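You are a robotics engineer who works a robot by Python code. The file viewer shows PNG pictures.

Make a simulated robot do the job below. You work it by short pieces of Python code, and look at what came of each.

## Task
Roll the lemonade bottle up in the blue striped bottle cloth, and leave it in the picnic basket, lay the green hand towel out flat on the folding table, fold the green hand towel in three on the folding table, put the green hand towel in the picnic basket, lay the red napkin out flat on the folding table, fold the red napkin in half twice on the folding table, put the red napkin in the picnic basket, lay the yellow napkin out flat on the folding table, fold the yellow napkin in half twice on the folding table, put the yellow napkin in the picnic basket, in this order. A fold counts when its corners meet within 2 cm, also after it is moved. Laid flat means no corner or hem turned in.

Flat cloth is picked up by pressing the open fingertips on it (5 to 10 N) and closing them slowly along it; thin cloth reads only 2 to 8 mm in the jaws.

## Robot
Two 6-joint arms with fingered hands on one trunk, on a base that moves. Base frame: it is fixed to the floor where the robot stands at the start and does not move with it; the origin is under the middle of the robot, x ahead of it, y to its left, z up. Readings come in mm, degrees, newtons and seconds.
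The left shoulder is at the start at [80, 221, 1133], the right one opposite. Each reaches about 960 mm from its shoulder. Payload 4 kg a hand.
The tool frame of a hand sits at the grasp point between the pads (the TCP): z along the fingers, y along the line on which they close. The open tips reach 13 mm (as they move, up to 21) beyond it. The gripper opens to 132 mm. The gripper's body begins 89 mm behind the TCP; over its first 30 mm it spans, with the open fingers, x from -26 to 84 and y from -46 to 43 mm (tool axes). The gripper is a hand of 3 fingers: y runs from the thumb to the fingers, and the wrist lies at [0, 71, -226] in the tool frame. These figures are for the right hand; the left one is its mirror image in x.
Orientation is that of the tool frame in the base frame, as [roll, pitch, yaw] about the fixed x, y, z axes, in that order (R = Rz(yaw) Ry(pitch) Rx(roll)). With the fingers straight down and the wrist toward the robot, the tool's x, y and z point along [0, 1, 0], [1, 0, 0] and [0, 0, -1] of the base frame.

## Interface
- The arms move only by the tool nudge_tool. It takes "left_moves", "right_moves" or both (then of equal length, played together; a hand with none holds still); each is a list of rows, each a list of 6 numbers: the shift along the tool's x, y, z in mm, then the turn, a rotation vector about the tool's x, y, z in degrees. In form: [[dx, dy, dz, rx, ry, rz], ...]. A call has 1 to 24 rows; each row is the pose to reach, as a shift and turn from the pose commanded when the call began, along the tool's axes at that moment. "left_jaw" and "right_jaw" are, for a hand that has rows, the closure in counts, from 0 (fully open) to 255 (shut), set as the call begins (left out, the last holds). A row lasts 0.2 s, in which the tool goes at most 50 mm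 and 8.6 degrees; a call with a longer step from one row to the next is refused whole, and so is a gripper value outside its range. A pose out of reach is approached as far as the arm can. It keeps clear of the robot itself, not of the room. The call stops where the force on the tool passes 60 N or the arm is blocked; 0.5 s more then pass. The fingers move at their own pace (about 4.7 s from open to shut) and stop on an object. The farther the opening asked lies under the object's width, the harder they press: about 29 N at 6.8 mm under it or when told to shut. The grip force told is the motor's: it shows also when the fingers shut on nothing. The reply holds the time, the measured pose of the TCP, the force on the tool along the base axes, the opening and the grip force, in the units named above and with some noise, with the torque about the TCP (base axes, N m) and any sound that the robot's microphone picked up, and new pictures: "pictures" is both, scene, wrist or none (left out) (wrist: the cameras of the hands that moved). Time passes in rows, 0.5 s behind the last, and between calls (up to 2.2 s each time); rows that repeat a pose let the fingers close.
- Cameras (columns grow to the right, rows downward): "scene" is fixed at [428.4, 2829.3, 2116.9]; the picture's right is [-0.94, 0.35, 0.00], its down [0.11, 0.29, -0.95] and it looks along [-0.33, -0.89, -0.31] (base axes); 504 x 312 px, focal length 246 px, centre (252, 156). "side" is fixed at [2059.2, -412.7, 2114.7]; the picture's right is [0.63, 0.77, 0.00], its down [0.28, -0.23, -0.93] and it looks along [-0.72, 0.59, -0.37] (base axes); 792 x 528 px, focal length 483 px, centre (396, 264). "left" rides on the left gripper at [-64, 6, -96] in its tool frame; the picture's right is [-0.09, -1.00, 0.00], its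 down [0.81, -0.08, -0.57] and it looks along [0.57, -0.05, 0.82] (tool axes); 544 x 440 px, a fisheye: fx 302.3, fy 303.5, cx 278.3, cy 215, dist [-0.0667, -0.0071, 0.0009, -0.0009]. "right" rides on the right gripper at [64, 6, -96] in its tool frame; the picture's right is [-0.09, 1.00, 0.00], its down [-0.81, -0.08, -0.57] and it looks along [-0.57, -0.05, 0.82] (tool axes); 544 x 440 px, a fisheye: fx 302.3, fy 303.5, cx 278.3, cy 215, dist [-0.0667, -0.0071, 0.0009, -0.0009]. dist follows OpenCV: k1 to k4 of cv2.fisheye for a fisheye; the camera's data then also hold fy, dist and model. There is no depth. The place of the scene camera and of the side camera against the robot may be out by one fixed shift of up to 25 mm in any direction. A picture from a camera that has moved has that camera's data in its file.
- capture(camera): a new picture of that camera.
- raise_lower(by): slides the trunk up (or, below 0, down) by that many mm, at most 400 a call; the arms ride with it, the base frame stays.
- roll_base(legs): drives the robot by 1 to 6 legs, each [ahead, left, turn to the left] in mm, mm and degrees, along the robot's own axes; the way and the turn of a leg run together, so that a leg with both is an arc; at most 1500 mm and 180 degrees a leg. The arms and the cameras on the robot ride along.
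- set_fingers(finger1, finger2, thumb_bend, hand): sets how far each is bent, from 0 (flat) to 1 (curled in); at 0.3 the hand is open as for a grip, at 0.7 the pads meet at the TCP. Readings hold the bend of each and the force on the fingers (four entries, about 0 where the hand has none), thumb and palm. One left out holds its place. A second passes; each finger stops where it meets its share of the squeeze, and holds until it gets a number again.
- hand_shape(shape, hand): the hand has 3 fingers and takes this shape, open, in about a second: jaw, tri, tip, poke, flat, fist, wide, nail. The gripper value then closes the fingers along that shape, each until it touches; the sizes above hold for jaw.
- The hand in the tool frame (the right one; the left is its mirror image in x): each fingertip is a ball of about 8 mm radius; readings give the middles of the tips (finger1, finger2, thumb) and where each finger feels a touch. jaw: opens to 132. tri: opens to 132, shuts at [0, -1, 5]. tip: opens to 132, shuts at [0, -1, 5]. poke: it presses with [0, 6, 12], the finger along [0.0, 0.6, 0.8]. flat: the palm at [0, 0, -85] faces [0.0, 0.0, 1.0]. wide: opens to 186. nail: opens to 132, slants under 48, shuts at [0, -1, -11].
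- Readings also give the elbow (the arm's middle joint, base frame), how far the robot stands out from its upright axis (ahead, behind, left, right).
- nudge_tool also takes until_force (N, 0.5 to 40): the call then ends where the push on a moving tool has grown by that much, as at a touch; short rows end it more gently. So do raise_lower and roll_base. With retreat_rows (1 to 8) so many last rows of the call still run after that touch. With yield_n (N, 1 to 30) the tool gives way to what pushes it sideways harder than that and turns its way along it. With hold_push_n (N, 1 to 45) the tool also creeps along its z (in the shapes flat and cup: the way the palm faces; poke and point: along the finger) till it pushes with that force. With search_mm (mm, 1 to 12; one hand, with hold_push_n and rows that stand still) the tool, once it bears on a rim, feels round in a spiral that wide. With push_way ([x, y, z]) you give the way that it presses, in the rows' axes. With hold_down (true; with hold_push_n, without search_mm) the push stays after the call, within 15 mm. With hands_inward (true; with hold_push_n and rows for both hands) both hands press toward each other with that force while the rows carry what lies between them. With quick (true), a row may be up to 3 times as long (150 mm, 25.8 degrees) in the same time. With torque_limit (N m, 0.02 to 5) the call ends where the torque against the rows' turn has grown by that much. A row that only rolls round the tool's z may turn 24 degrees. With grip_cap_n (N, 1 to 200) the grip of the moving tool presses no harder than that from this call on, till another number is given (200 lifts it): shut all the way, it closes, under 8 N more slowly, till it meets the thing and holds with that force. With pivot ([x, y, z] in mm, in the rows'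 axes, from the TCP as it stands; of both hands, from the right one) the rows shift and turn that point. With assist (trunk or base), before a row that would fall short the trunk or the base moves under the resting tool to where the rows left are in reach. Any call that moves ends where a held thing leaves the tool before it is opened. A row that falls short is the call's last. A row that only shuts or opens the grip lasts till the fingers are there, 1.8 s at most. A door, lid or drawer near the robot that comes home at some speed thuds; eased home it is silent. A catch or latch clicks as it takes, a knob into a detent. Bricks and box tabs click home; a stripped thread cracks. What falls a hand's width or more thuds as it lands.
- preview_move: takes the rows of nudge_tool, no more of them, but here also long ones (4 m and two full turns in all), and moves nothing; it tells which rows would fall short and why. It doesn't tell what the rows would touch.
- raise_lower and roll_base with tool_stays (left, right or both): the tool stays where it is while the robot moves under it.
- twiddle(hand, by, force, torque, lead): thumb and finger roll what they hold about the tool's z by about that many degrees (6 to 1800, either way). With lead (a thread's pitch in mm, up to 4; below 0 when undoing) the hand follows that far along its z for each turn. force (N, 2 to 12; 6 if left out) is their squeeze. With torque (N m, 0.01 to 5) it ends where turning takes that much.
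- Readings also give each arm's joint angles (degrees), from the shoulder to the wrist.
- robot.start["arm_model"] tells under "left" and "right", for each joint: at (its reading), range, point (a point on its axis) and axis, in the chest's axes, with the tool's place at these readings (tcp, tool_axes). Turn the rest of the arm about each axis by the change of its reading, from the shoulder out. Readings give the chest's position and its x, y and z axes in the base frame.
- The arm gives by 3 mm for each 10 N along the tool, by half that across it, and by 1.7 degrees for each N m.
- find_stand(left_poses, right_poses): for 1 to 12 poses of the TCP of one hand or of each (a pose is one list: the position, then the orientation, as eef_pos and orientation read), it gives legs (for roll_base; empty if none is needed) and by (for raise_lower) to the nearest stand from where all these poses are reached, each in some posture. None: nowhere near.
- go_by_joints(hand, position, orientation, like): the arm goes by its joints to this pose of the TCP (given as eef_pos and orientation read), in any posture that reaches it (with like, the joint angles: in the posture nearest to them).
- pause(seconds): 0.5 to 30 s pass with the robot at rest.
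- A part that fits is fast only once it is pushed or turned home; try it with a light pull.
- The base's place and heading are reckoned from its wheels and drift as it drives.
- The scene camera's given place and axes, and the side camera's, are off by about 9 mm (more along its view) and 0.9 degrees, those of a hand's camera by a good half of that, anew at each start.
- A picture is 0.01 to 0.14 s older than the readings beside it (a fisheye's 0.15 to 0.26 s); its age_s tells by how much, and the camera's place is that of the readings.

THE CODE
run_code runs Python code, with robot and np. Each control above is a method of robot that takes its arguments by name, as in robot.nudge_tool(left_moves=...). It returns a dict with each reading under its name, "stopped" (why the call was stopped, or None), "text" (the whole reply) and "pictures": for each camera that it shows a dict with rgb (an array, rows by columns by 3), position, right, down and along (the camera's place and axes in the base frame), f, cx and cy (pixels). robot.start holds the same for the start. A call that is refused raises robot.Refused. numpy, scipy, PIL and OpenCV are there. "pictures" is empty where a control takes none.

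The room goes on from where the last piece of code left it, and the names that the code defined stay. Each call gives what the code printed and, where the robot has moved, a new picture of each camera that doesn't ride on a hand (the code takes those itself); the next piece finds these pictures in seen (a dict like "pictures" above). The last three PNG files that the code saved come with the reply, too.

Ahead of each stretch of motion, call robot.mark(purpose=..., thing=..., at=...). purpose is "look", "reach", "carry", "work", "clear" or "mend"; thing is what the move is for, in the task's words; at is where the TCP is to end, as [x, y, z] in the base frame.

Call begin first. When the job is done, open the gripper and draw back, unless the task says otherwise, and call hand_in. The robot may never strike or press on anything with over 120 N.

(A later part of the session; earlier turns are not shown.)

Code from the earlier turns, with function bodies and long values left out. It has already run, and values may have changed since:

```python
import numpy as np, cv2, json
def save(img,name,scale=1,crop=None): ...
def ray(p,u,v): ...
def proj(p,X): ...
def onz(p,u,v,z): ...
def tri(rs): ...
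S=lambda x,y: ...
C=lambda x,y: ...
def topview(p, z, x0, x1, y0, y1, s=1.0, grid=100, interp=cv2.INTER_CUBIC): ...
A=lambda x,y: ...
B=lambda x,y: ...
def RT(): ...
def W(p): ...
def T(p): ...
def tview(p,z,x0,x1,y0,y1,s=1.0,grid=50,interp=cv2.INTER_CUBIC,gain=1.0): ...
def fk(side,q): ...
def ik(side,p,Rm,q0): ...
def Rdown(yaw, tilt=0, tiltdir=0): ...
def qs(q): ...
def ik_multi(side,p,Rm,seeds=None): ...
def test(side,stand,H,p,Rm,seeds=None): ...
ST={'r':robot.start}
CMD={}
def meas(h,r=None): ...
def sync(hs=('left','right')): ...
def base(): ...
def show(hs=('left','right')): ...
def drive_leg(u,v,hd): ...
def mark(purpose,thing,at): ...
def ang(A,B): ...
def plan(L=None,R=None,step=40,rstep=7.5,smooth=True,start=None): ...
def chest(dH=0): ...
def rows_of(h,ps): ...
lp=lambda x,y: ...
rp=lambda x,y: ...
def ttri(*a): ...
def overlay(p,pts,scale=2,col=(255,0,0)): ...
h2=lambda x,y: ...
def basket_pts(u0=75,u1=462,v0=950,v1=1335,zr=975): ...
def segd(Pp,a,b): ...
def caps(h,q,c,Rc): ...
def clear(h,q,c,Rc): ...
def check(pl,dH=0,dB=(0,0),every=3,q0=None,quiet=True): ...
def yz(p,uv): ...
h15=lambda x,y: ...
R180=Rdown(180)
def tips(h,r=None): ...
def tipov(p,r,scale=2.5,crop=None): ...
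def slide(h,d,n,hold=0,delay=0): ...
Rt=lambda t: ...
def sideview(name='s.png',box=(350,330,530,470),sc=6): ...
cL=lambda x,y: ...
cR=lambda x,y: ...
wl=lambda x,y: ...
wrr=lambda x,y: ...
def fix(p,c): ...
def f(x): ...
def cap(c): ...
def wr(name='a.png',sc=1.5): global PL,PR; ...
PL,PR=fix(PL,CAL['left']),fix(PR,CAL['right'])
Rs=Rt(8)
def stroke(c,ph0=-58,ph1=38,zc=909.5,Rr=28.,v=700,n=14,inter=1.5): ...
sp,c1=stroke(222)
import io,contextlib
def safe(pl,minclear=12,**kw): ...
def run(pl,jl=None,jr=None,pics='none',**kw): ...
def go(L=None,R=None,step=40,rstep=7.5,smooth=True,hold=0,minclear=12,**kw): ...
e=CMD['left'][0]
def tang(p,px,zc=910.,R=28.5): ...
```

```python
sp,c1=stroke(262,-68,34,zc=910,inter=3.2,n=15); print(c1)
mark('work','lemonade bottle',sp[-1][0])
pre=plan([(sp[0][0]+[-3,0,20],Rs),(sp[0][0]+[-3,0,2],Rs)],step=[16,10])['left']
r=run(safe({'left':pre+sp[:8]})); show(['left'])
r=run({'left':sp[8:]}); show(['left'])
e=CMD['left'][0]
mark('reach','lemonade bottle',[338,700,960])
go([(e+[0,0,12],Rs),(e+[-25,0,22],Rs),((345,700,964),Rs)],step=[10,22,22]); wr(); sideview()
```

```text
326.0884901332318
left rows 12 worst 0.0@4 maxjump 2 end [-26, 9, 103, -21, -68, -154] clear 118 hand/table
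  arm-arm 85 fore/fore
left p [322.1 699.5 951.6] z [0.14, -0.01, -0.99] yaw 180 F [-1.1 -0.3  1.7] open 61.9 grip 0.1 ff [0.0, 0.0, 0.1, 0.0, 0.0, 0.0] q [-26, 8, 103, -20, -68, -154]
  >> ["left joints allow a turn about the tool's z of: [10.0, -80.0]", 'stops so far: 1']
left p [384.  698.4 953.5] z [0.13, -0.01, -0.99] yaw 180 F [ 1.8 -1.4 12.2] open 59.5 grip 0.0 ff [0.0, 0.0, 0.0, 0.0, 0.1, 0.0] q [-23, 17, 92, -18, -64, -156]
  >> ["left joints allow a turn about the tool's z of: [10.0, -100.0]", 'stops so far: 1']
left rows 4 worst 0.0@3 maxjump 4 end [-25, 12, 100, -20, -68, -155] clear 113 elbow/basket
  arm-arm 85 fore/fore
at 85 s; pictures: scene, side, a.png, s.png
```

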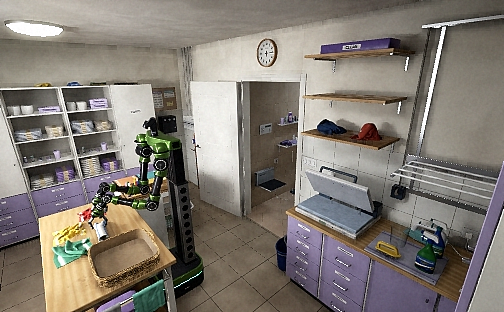

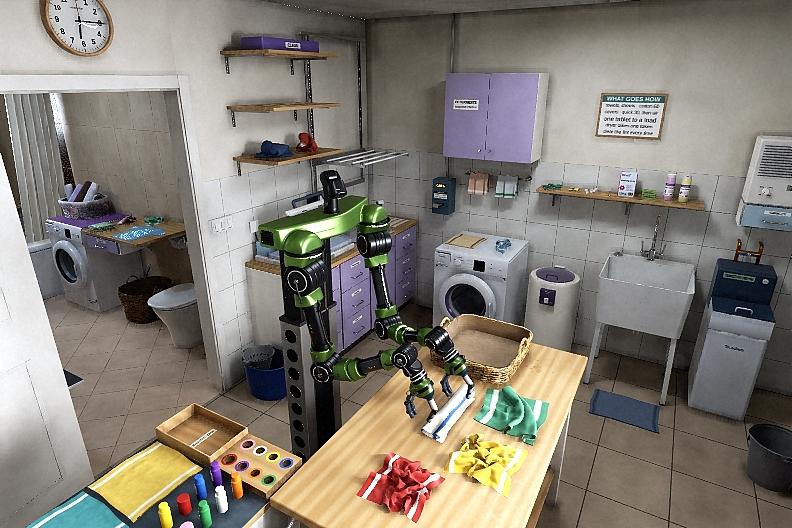

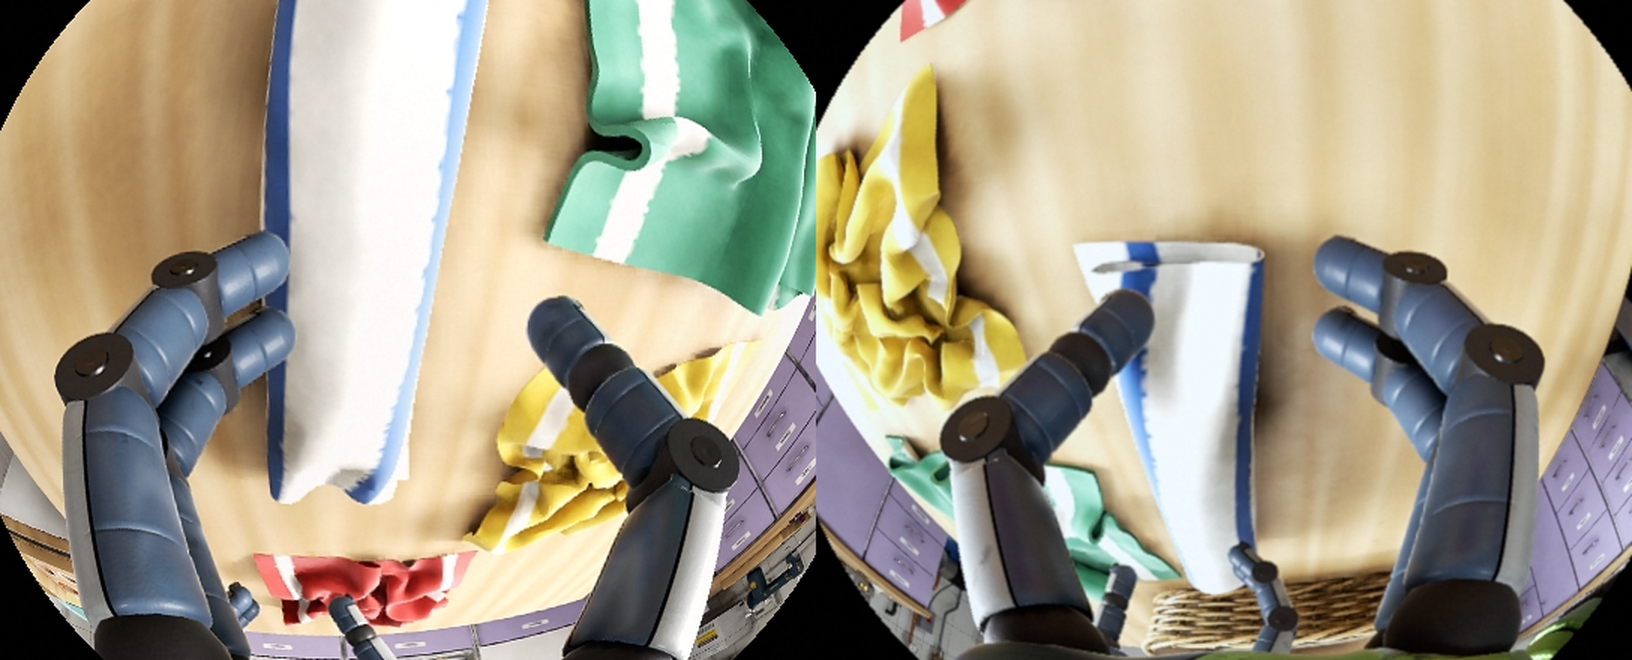

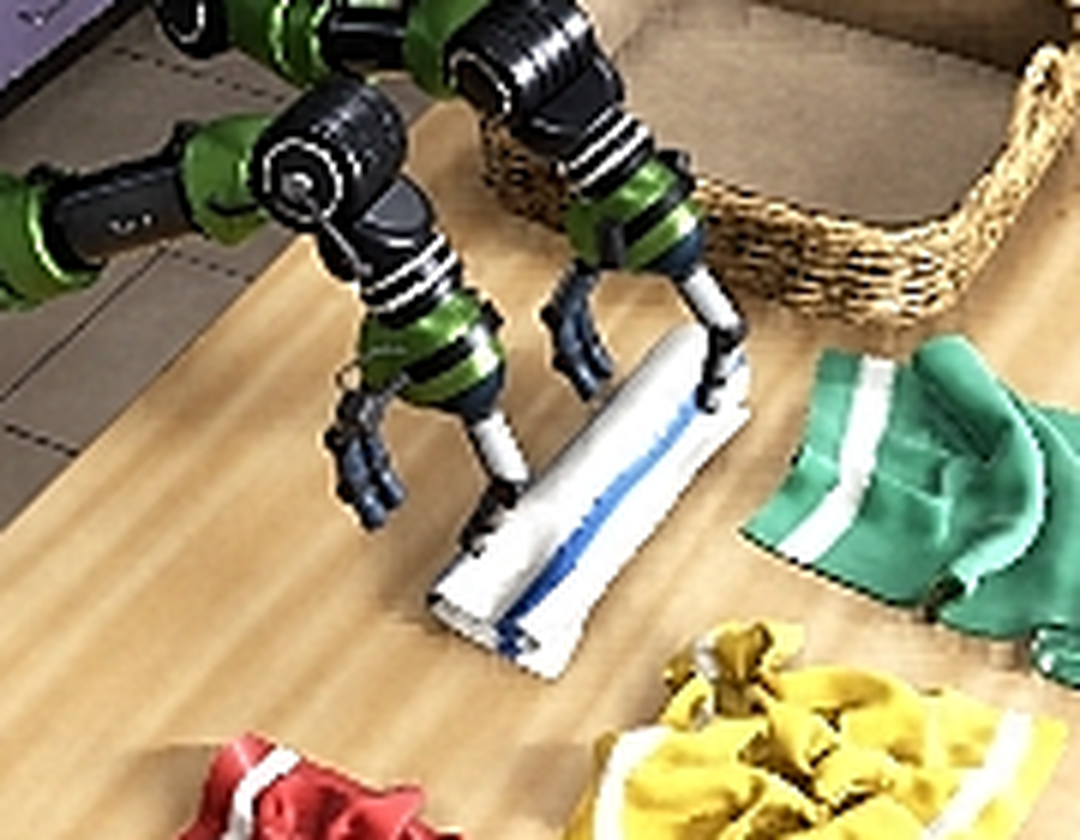

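```python
for px in[(272,60),(264,200),(268,440),(478,60),(440,250),(412,400)]: print(px,tang(PL,wl(*px),911,29.5))
c0=(tang(PL,wl(264,200),911,29.5)[1]+tang(PL,wl(440,250),911,29.5)[2])/2; print(c0)
sp,c1=stroke(c0,-66,8,zc=911,Rr=29,inter=2.5,n=12); print(c1)
mark('work','lemonade bottle',sp[-1][0])
pre=plan([(sp[0][0]+[-3,0,20],Rs),(sp[0][0]+[-3,0,2],Rs)],step=[16,10])['left']
r=run(safe({'left':pre+sp})); show(['left'])
e=CMD['left'][0]
mark('reach','lemonade bottle',[c1,692,915])
go([(e+[0,0,9],Rs),((c1+5,692,966),Rt(0))],step=[5,10],rstep=3,jl=85); show(['left']); wr(); sideview()
```

```text
(272, 60) (array([300.9, 759.9, 911. ]), np.float64(330.9), np.float64(271.0))
(264, 200) (array([299.3, 710.7, 911. ]), np.float64(329.3), np.float64(269.4))
(268, 440) (array([289.8, 585.9, 911. ]), np.float64(320.2), np.float64(259.4))
(478, 60) (array([366.2, 763.8, 911. ]), np.float64(396.8), np.float64(335.6))
(440, 250) (array([363. , 692.7, 911. ]), np.float64(393.4), np.float64(332.5))
(412, 400) (array([360.8, 615.6, 911. ]), np.float64(391.1), np.float64(330.4))
330.9
378.6871149196047
left rows 15 worst 0.0@8 maxjump 2 end [-21, 22, 84, -18, -62, -157] clear 112 elbow/basket
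  arm-arm 84 fore/fore
left p [421.7 699.5 955.3] z [0.14, -0.01, -0.99] yaw 180 F [-0.2 -0.8  1.2] open 61.6 grip 0.0 ff [0.0, 0.0, 0.1, 0.0, 0.0, 0.1] q [-21, 22, 84, -18, -62, -157]
  >> ["left joints allow a turn about the tool's z of: [10.0, -110.0]", 'stops so far: 1']
left rows 6 worst 0.0@0 maxjump 3 end [-22, 23, 88, -15, -73, -158] clear 113 elbow/basket
  arm-arm 95 fore/fore
left p [384.  691.2 966.4] z [0.01, -0.0, -1.0] yaw -180 F [-0.2 -0.7 -0.5] open 88.0 grip 0.1 ff [0.0, 0.0, 0.0, 0.0, 0.0, 0.0] q [-22, 22, 88, -15, -73, -158]
  >> ["left joints allow a turn about the tool's z of: [10.0, -90.0]", 'stops so far: 1']
at 91 s; pictures: scene, side, a.png, s.png
```

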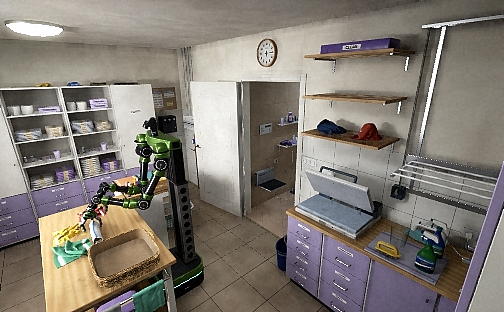

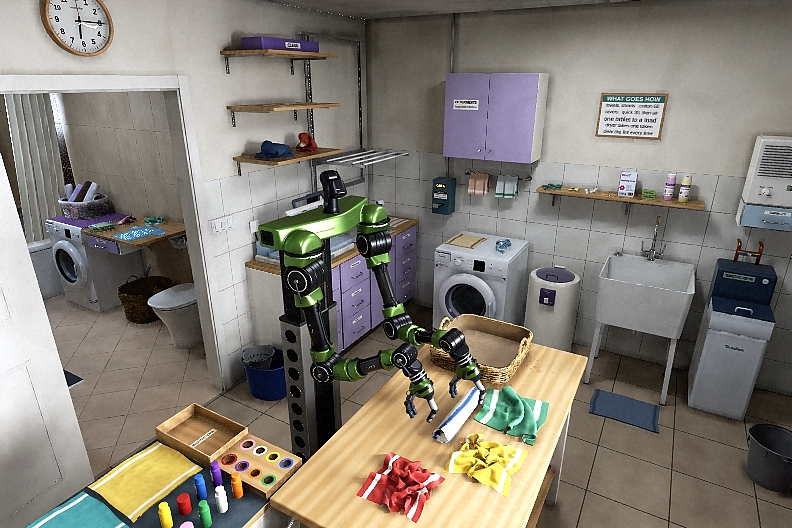

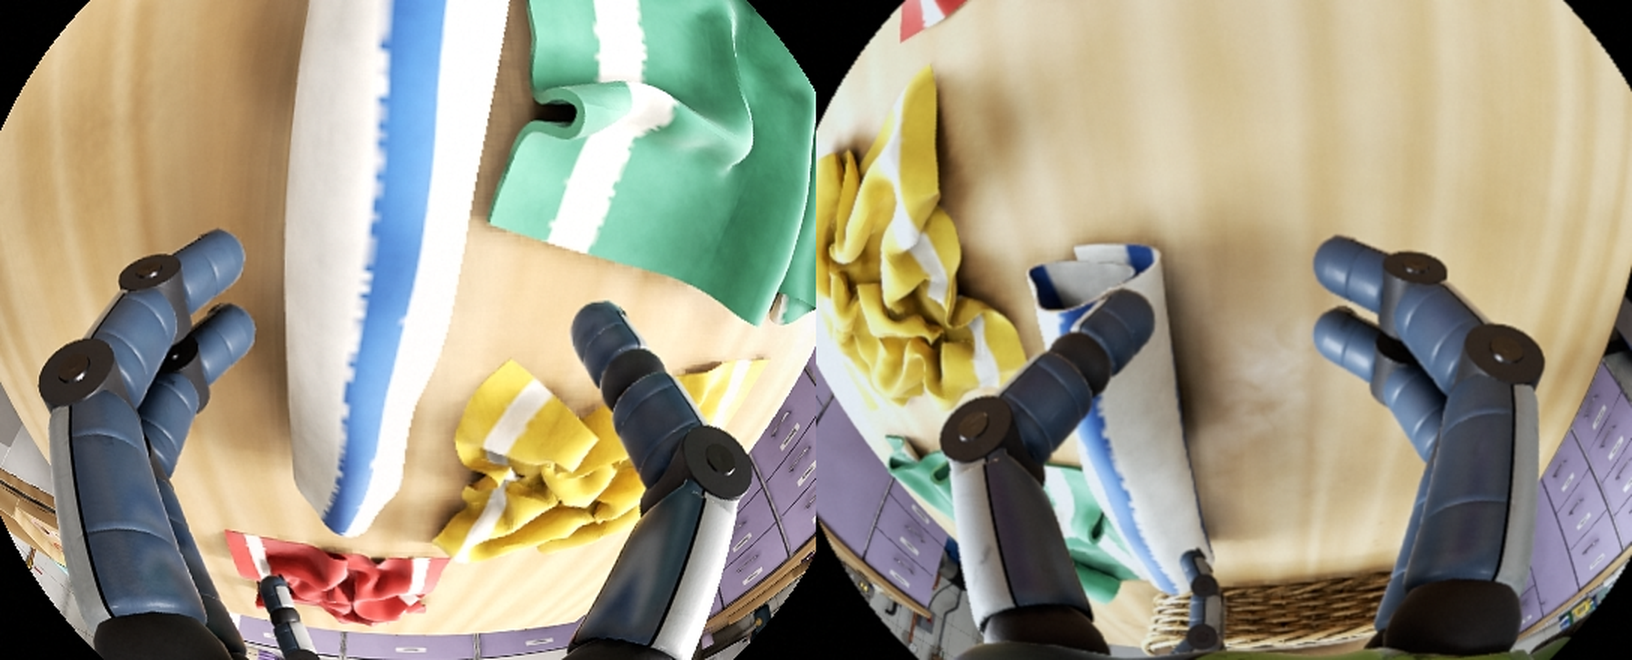

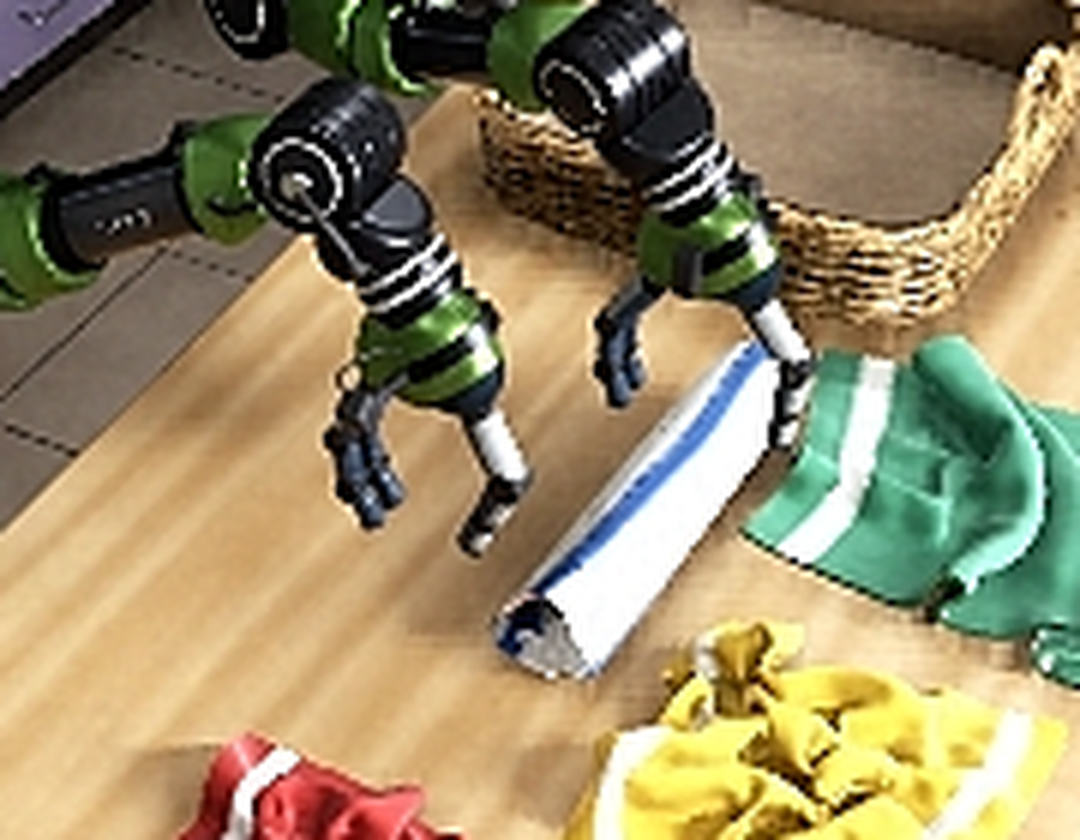

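```python
for px in[(299,60),(285,240),(497,60),(466,240)]: print(px,tang(PL,wl(*px),911,30))
c0=(tang(PL,wl(285,240),911,30)[1]+tang(PL,wl(466,240),911,30)[2])/2; print(c0)
mark('reach','lemonade bottle',[c0,688,913])
go([((c0,688,945),R180),((c0,688,913),R180)],step=14); show(['left'])
r=run({'left':[CMD['left']]*7},jl=185,grip_cap_n=22); show(['left']); wr()
def sweep(dB,dH=0,n=8):
    m=(1e9,'')
    for f in np.linspace(0,1,n):
        c,Rc=chest(dH); c=c+[dB[0]*f,dB[1]*f,0]
        for h in('left','right'):
            d,k=clear(h,ST['r'][h+'_joint angles'],c,Rc); m=min(m,(d,h+' '+k))
    return m
for vb in(900,940,980): print(vb,test('left',(-243,vb),1442,(375,1165,918),R180),test('left',(-243,vb),1442,(330,1165,1060),R180))
```

```text
(299, 60) (array([340.1, 750.9, 911. ]), np.float64(371.0), np.float64(309.2))
(285, 240) (array([336.9, 683.1, 911. ]), np.float64(367.9), np.float64(305.8))
(497, 60) (array([404.2, 756.7, 911. ]), np.float64(434.7), np.float64(373.8))
(466, 240) (array([403.8, 689.5, 911. ]), np.float64(434.3), np.float64(373.4))
370.65
left rows 5 worst 0.0@1 maxjump 2 end [-23, 19, 83, -16, -66, -155] clear 98 hand/table
  arm-arm 86 fore/hand
left p [371.2 687.1 913.3] z [0.01, -0.0, -1.0] yaw -180 F [-0.1 -0.5 -0.1] open 88.0 grip 0.0 ff [0.1, 0.0, 0.0, 0.1, 0.0, 0.1] q [-23, 19, 84, -16, -66, -155]
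  >> ["left joints allow a turn about the tool's z of: [10.0, -100.0]", 'stops so far: 1']
left p [370.7 687.2 913.1] z [0.01, -0.0, -1.0] yaw -180 F [ 1.4 -0.8  1.3] open 53.8 grip 21.9 ff [0.0, 0.0, 0.1, 0.0, 0.2, 0.0] q [-23, 19, 84, -16, -66, -155]
  >> ["left joints allow a turn about the tool's z of: [10.0, -100.0]", 'stops so far: 1']
900 [6, 15, 91, 6, -66, 172] e=9 elbow=[ -34. 1135. 1089.] [7, 16, 114, 6, -90, 172] e=17 elbow=[ -26. 1139. 1092.]
940 [3, 14, 91, 6, -65, 172] e=28 elbow=[ -37. 1168. 1088.] [3, 16, 115, 5, -90, 172] e=37 elbow=[ -28. 1169. 1091.]
980 [-6, 14, 91, -6, -65, -172] e=12 elbow=[ -35. 1188. 1089.] [-6, 16, 114, -6, -90, -172] e=21 elbow=[ -26. 1186. 1092.]
at 95 s; pictures: scene, side, a.png
```

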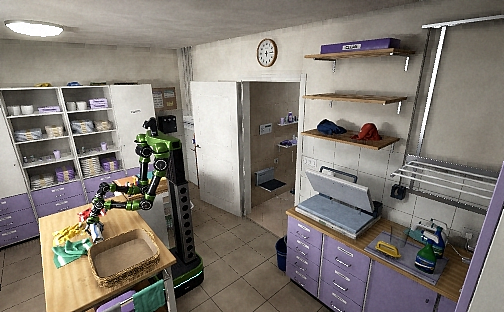

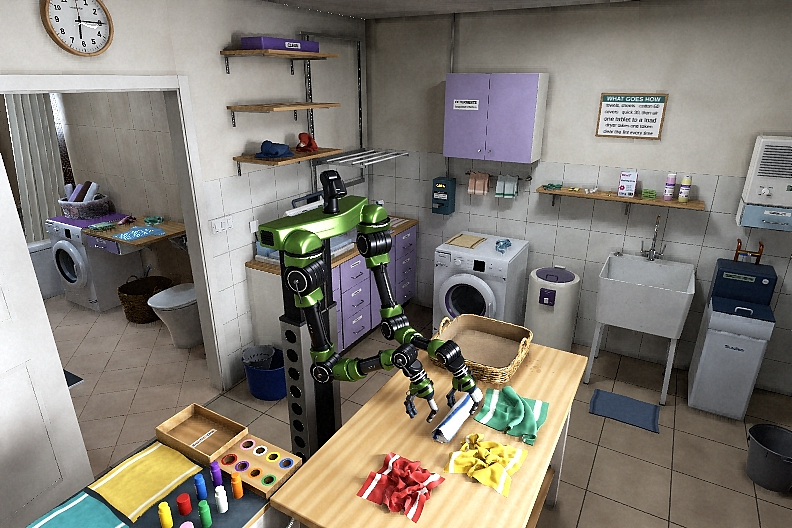

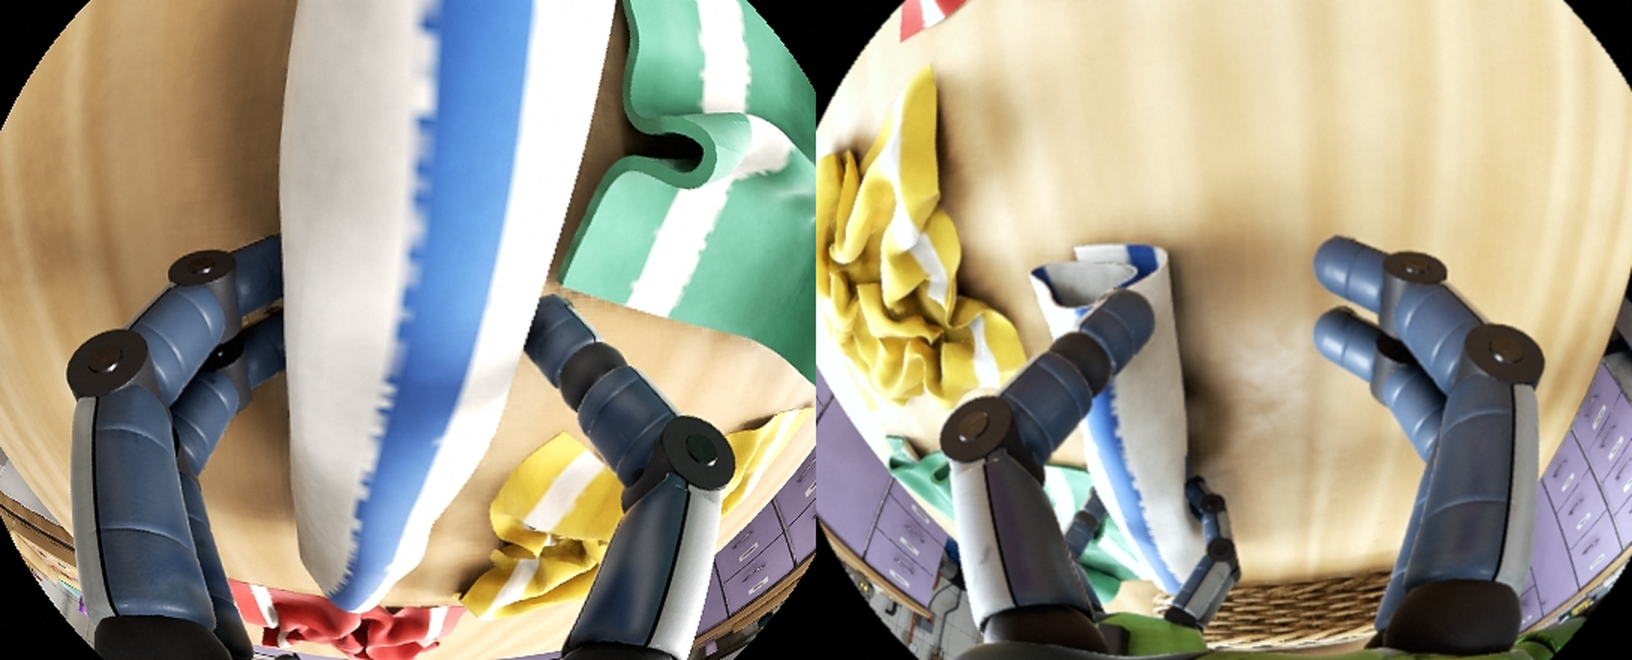

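```python
mark('carry','lemonade bottle',[375,1165,920])
go([((368,692,975),R180),((345,775,1065),R180)],step=28); show(['left'])
print(sweep((0,360))); wr(); sideview(box=(350,300,530,440))
```

```text
left rows 7 worst 0.0@6 maxjump 4 end [-14, 20, 110, -9, -91, -169] clear 97 elbow/basket
  arm-arm 88 fore/fore
STOPPED stopped in row 5 (left hand): the held thing left the tool; the commanded pose is now the measured one
left p [ 361.4  712.2 1016.9] z [0.01, -0.0, -1.0] yaw -180 F [-0.  -0.9 -0.1] open 36.0 grip 0.0 ff [0.0, 0.0, 0.1, 0.0, 0.0, 0.1] q [-21, 20, 100, -14, -82, -162]
right p [291.6 496.6 975.9] z [0.0, -0.0, -1.0] yaw 179 F [ 0.  -0.4 -0.4] open 45.0 grip 0.1 ff [0.0, 0.0, 0.1, 0.1, 0.0, 0.1] q [-8, 4, 114, -6, -79, -172]
  >> ["left joints allow a turn about the tool's z of: [10.0, -70.0]", 'stops so far: 1', 'stopped in row 5 (left hand): the held thing left the tool; the commanded pose is now the measured one']
Traceback (most recent call last):
  File "code38", line 3, in <module>
    go([((368,692,975),R180),((345,775,1065),R180)],step=28); show(['left'])
    ~~^^^^^^^^^^^^^^^^^^^^^^^^^^^^^^^^^^^^^^^^^^^^^^^^^^^^^^
  File "code32", line 33, in go
    return run(safe(pl,minclear),**kw)
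  File "code32", line 27, in run
    show(); raise RuntimeError('call ended early')
            ^^^^^^^^^^^^^^^^^^^^^^^^^^^^^^^^^^^^^^
RuntimeError: call ended early
at 96 s; pictures: scene, side
```

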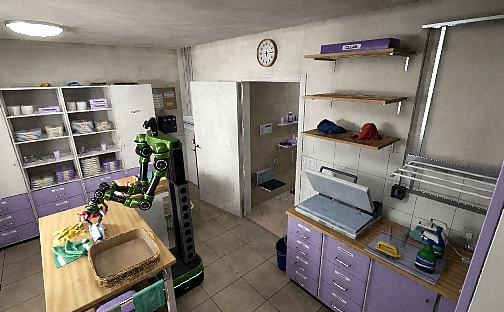

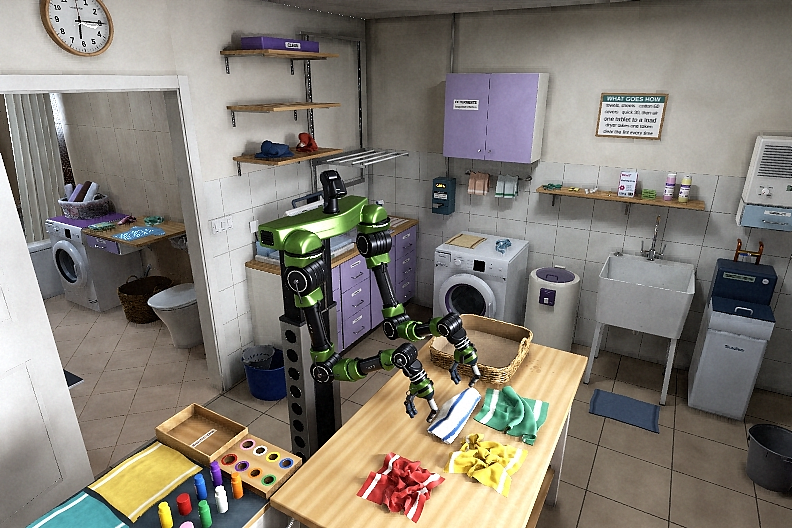

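```python
wr(); sideview(); print(ST['r']['text'])
```

```text
clock: 96.0
left_eef_pos: [1002.7, 801.8, 1016.9]
left_orientation: [-179.7, -0.2, -69.4]
left_contact_force: [0.3, -0.9, -0.1]
left_moment: [0.16, 0.01, 0.03]
left_opening: 36.0
left_gripper_force: 0.0
left_shape: jaw
left_bend: [0.59, 0.59, 0.59]
left_finger forces: [0.0, 0.0, 0.1, 0.0, 0.0, 0.1]
left_fingertips: [[-12.7, 26.1, 5.0], [11.8, 25.3, 5.3], [-0.1, -26.5, 3.4]]
left_joint angles: [-21.2, 20.5, 0.0, 99.7, -13.5, -81.9, -161.6]
left_elbow: [618.0, 780.0, 1104.0]
right_eef_pos: [1013.2, 575.4, 975.9]
right_orientation: [-179.9, -0.2, -70.1]
right_contact_force: [0.2, -0.4, -0.4]
right_moment: [0.05, 0.02, 0.0]
right_opening: 45.0
right_gripper_force: 0.1
right_shape: jaw
right_bend: [0.56, 0.57, 0.56]
right_finger forces: [0.0, 0.0, 0.1, 0.1, 0.0, 0.1]
right_fingertips: [[12.1, 29.7, 4.9], [-12.1, 30.5, 4.3], [0.6, -31.2, 4.2]]
right_joint angles: [-7.9, 4.3, 0.0, 114.5, -5.9, -79.0, -172.4]
right_elbow: [664.0, 399.0, 1071.0]
left joints allow a turn about the tool's z of: [10.0, -70.0]
trunk travel left (down, up): [-694.0, 146.0]
robot x, y, heading: [452.5, 546.6, 20.5]
stands out: [670.0, 290.0, 310.0, 300.0]
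chest position: [456.6, 547.2, 1441.7]
chest axes: [[0.9359, 0.3522, -0.0023], [-0.3522, 0.9359, 0.0002], [0.0022, 0.0006, 1.0]]
stops so far: 1
stopped in row 5 (left hand): the held thing left the tool; the commanded pose is now the measured one
at 96 s; pictures: a.png, s.png
```

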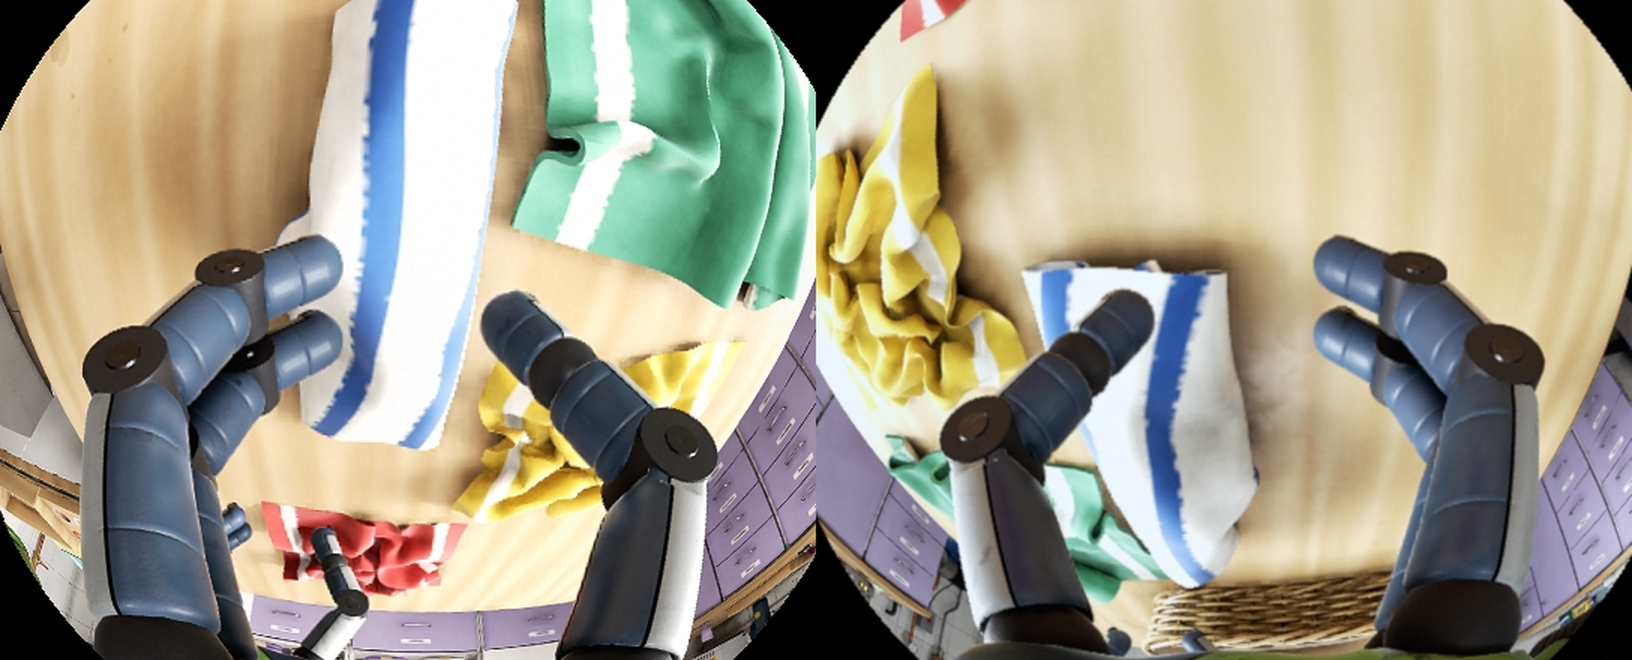

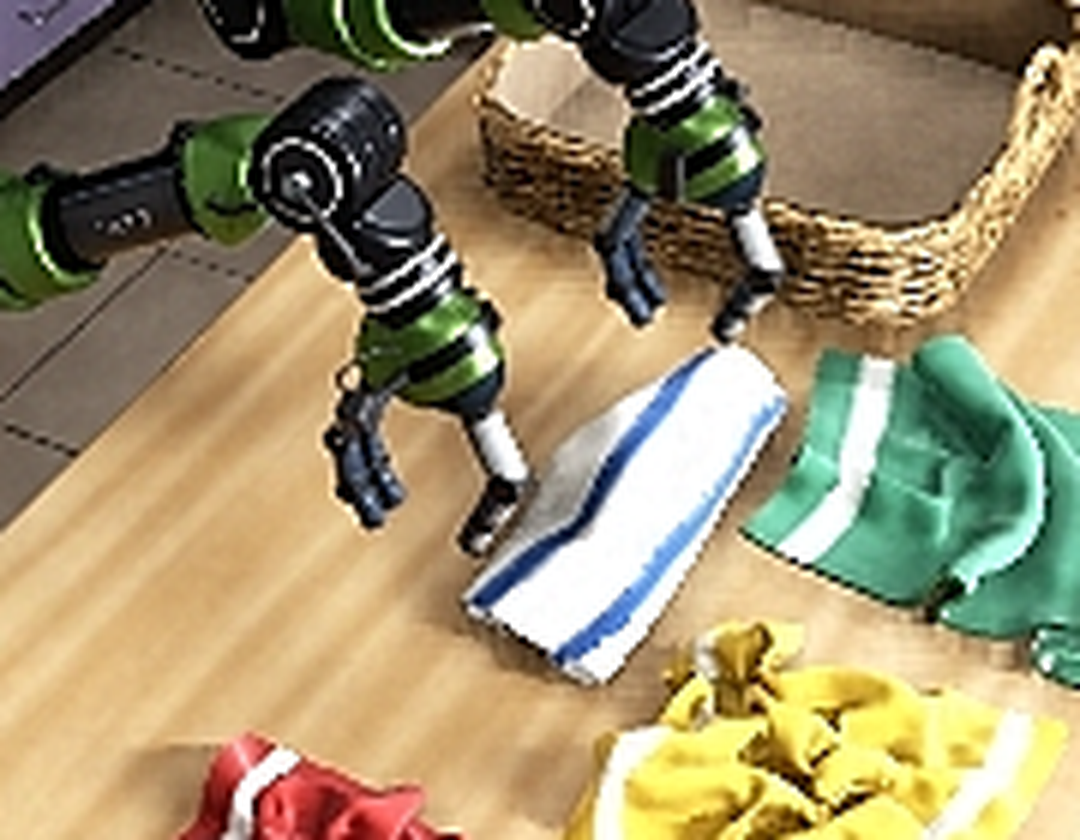

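```python
def gam(im,g=2.2): return np.clip(255*(im/255.)**g,0,255).astype(np.uint8)
save(gam(PL['rgb']),'a.png',3.2,(140,0,400,330))
save(gam(PR['rgb']),'b.png',4.5,(110,150,330,410))
sc=cap('scene'); sd=cap('side')
def avg(c,n=8): return np.mean([cap(c)['rgb'].astype(float) for _ in range(n)],0).astype(np.uint8)
save(gam(avg('side'),1.8),'s.png',14,(415,380,495,455))
```

```text
at 96 s; pictures: a.png, b.png, s.png
```

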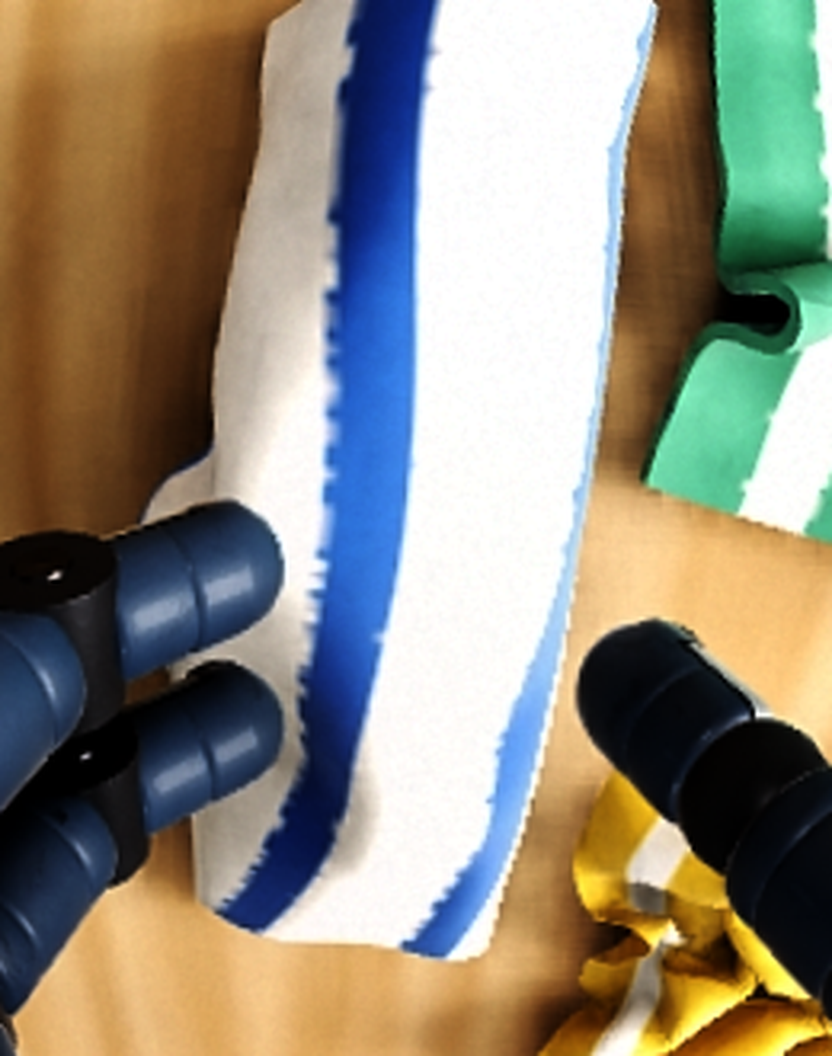

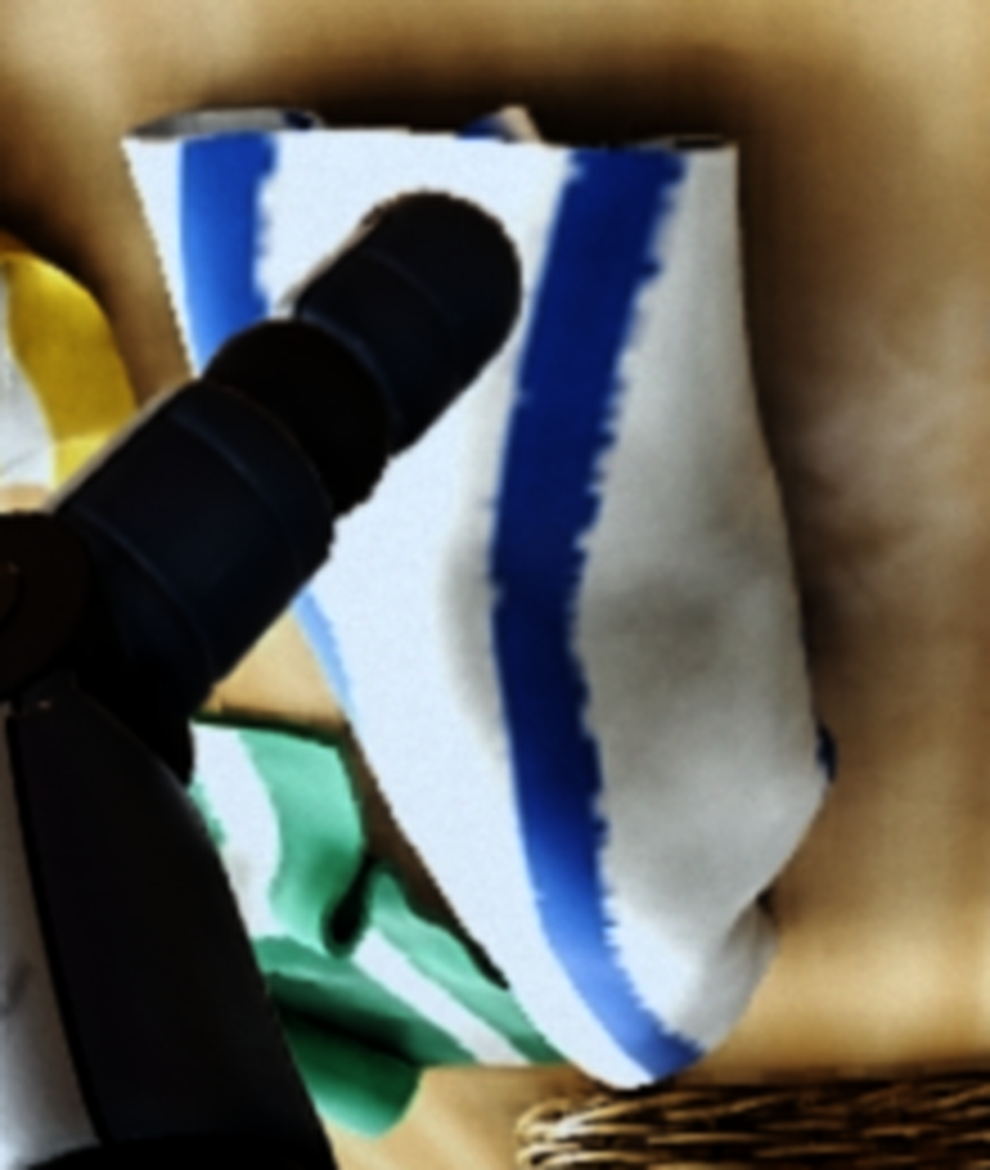

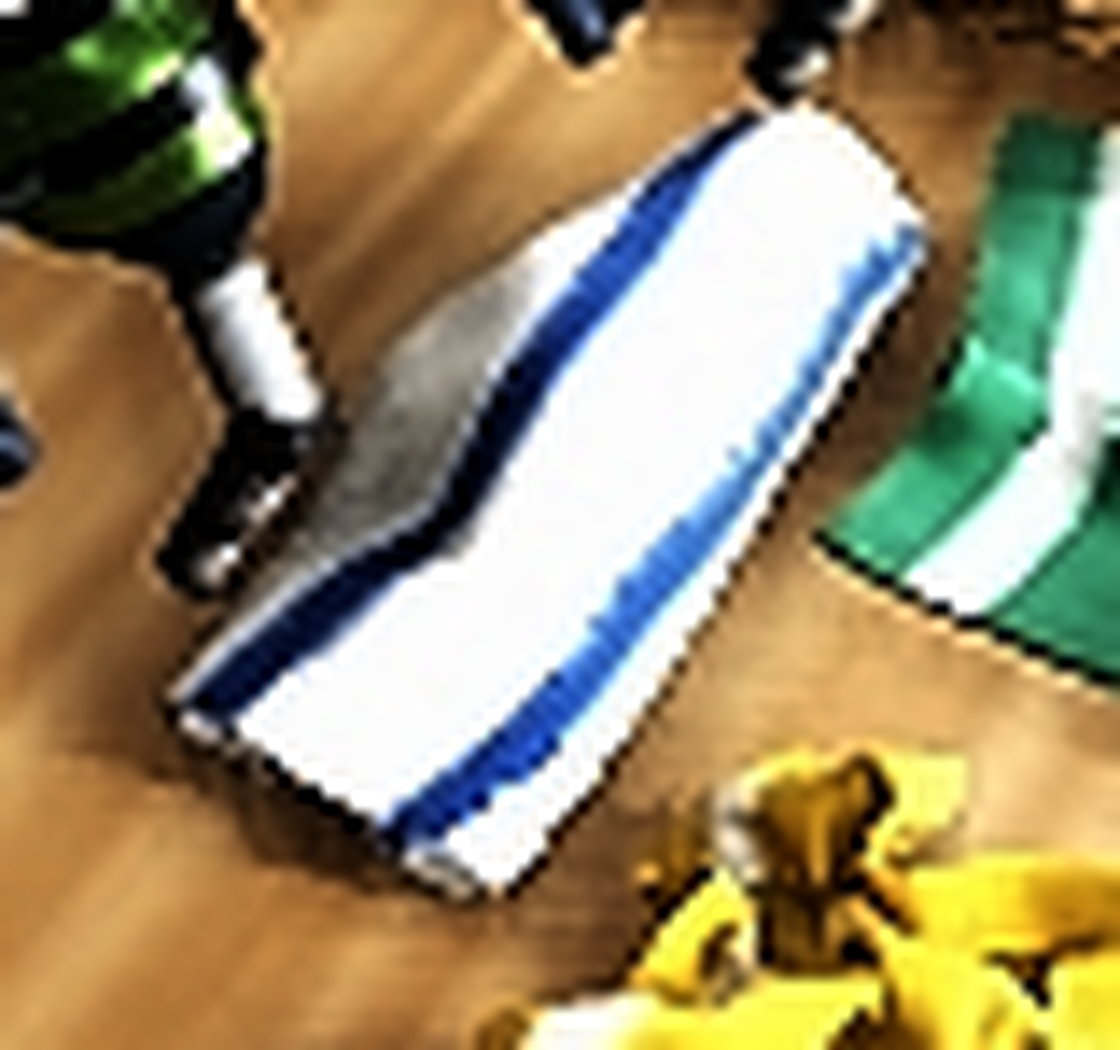

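```python
A_=lambda x,y:(x/3.2+140-0.5,y/3.2-0.5); B_=lambda x,y:(x/4.5+110-0.5,y/4.5+150-0.5)
print('cap bump',ttri((PL,A_(345,820)),(PR,B_(475,600))))
print('right end',ttri((PL,A_(240,925)),(PR,B_(620,150))),ttri((PL,A_(425,950)),(PR,B_(228,137))))
print('bulge',ttri((PL,A_(165,480)),(PR,B_(828,755))))
for px in[(262,100),(213,400),(625,130),(597,450),(570,600)]: print(px,tang(PL,A_(*px),911,29.5))
print('green corner',T(onz(PL,*A_(645,485),885)),T(onz(PL,*A_(700,340),885)))
save(tview(PL,911,280,480,500,850,3.5,gain=0.9),'a.png')
```

```text
cap bump (array([350.4, 597.1, 921.5]), array([0.8, 0.8]))
right end (array([315.2, 523.9, 901. ]), array([0.1, 0.1])) (array([378.8, 515.7, 897.7]), array([0.5, 0.5]))
bulge (array([296.4, 681.5, 897.6]), array([1.6, 1.6]))
(262, 100) (array([319.3, 776.1, 911. ]), np.float64(349.3), np.float64(289.4))
(213, 400) (array([312.8, 707.6, 911. ]), np.float64(343.0), np.float64(282.7))
(625, 130) (array([393. , 777.6, 911. ]), np.float64(423.0), np.float64(363.0))
(597, 450) (array([398.7, 704.3, 911. ]), np.float64(428.9), np.float64(368.5))
(570, 600) (array([399.4, 665.2, 911. ]), np.float64(429.6), np.float64(369.2))
green corner [418.7 687.1 885. ] [425.  728.2 885. ]
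at 96 s; pictures: a.png
```

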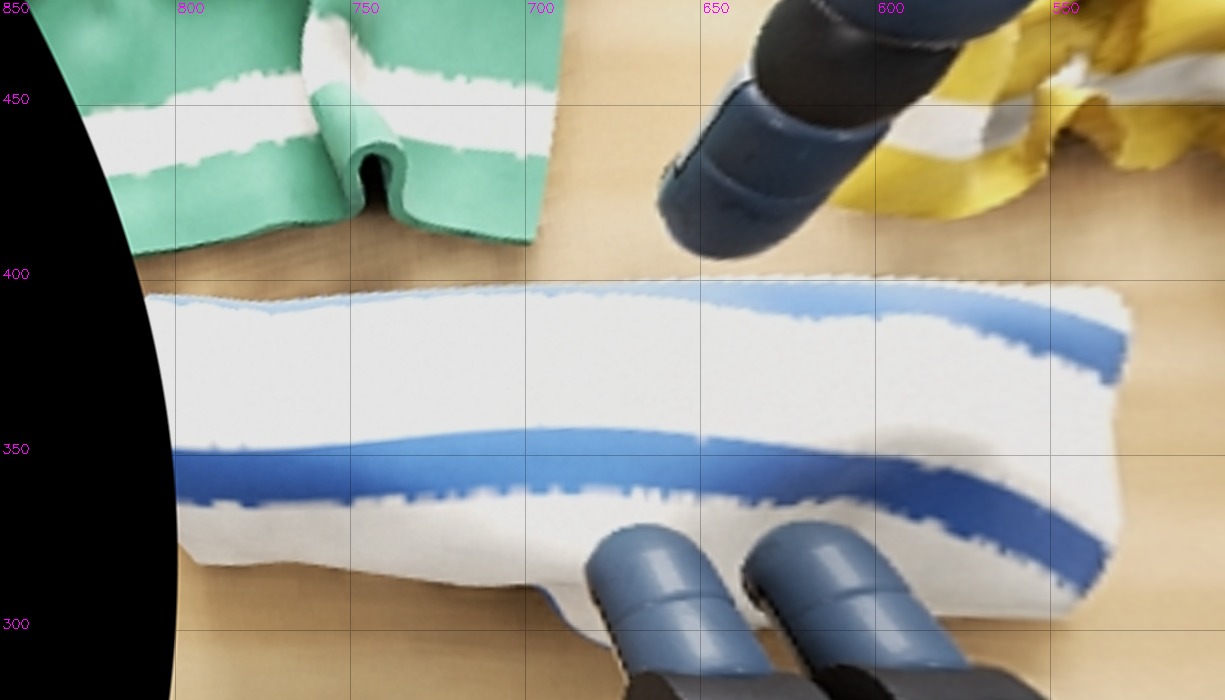

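```python
mark('mend','lemonade bottle',[350,740,897])
go([((350,740,965),R180)],[((348,598,965),R180)],step=14,hold=4,jl=52,jr=45); show(); wr()
save(np.hstack([tview(PL,900,260,460,500,850,2.2,gain=0.9),tview(PR,900,260,460,500,850,2.2,gain=0.9)]),'b.png')
print(ST['r']['left_fingertips'],ST['r']['right_fingertips'])
```

```text
left rows 13 worst 0.0@8 maxjump 1 end [-18, 15, 98, -12, -75, -162] clear 105 elbow/basket
right rows 13 worst 0.0@6 maxjump 2 end [-19, 15, 98, -13, -75, -162] clear 120 elbow/table
  arm-arm 22 fore/fore
left p [350.5 740.  965.4] z [0.01, -0.0, -1.0] yaw -180 F [ 0.1 -0.7  0.3] open 106.0 grip 0.2 ff [0.1, 0.0, 0.1, 0.1, 0.0, 0.0] q [-18, 15, 99, -12, -75, -162]
right p [349.  597.9 965.1] z [-0.0, -0.01, -1.0] yaw 180 F [-0.5 -0.7 -0.4] open 109.4 grip 0.0 ff [0.0, 0.1, 0.0, 0.0, 0.0, 0.0] q [-19, 15, 98, -13, -76, -162]
  >> ["left joints allow a turn about the tool's z of: [0.0, -80.0]", "right joints allow a turn about the tool's z of: [80.0, -10.0]", 'stops so far: 1']
[[-11.7, 60.0, 5.4], [12.8, 59.5, 5.8], [-0.5, -61.1, 3.5]] [[12.6, 62.7, 5.8], [-12.2, 62.3, 5.2], [0.1, -63.6, 4.1]]
at 99 s; pictures: scene, side, a.png, b.png
```

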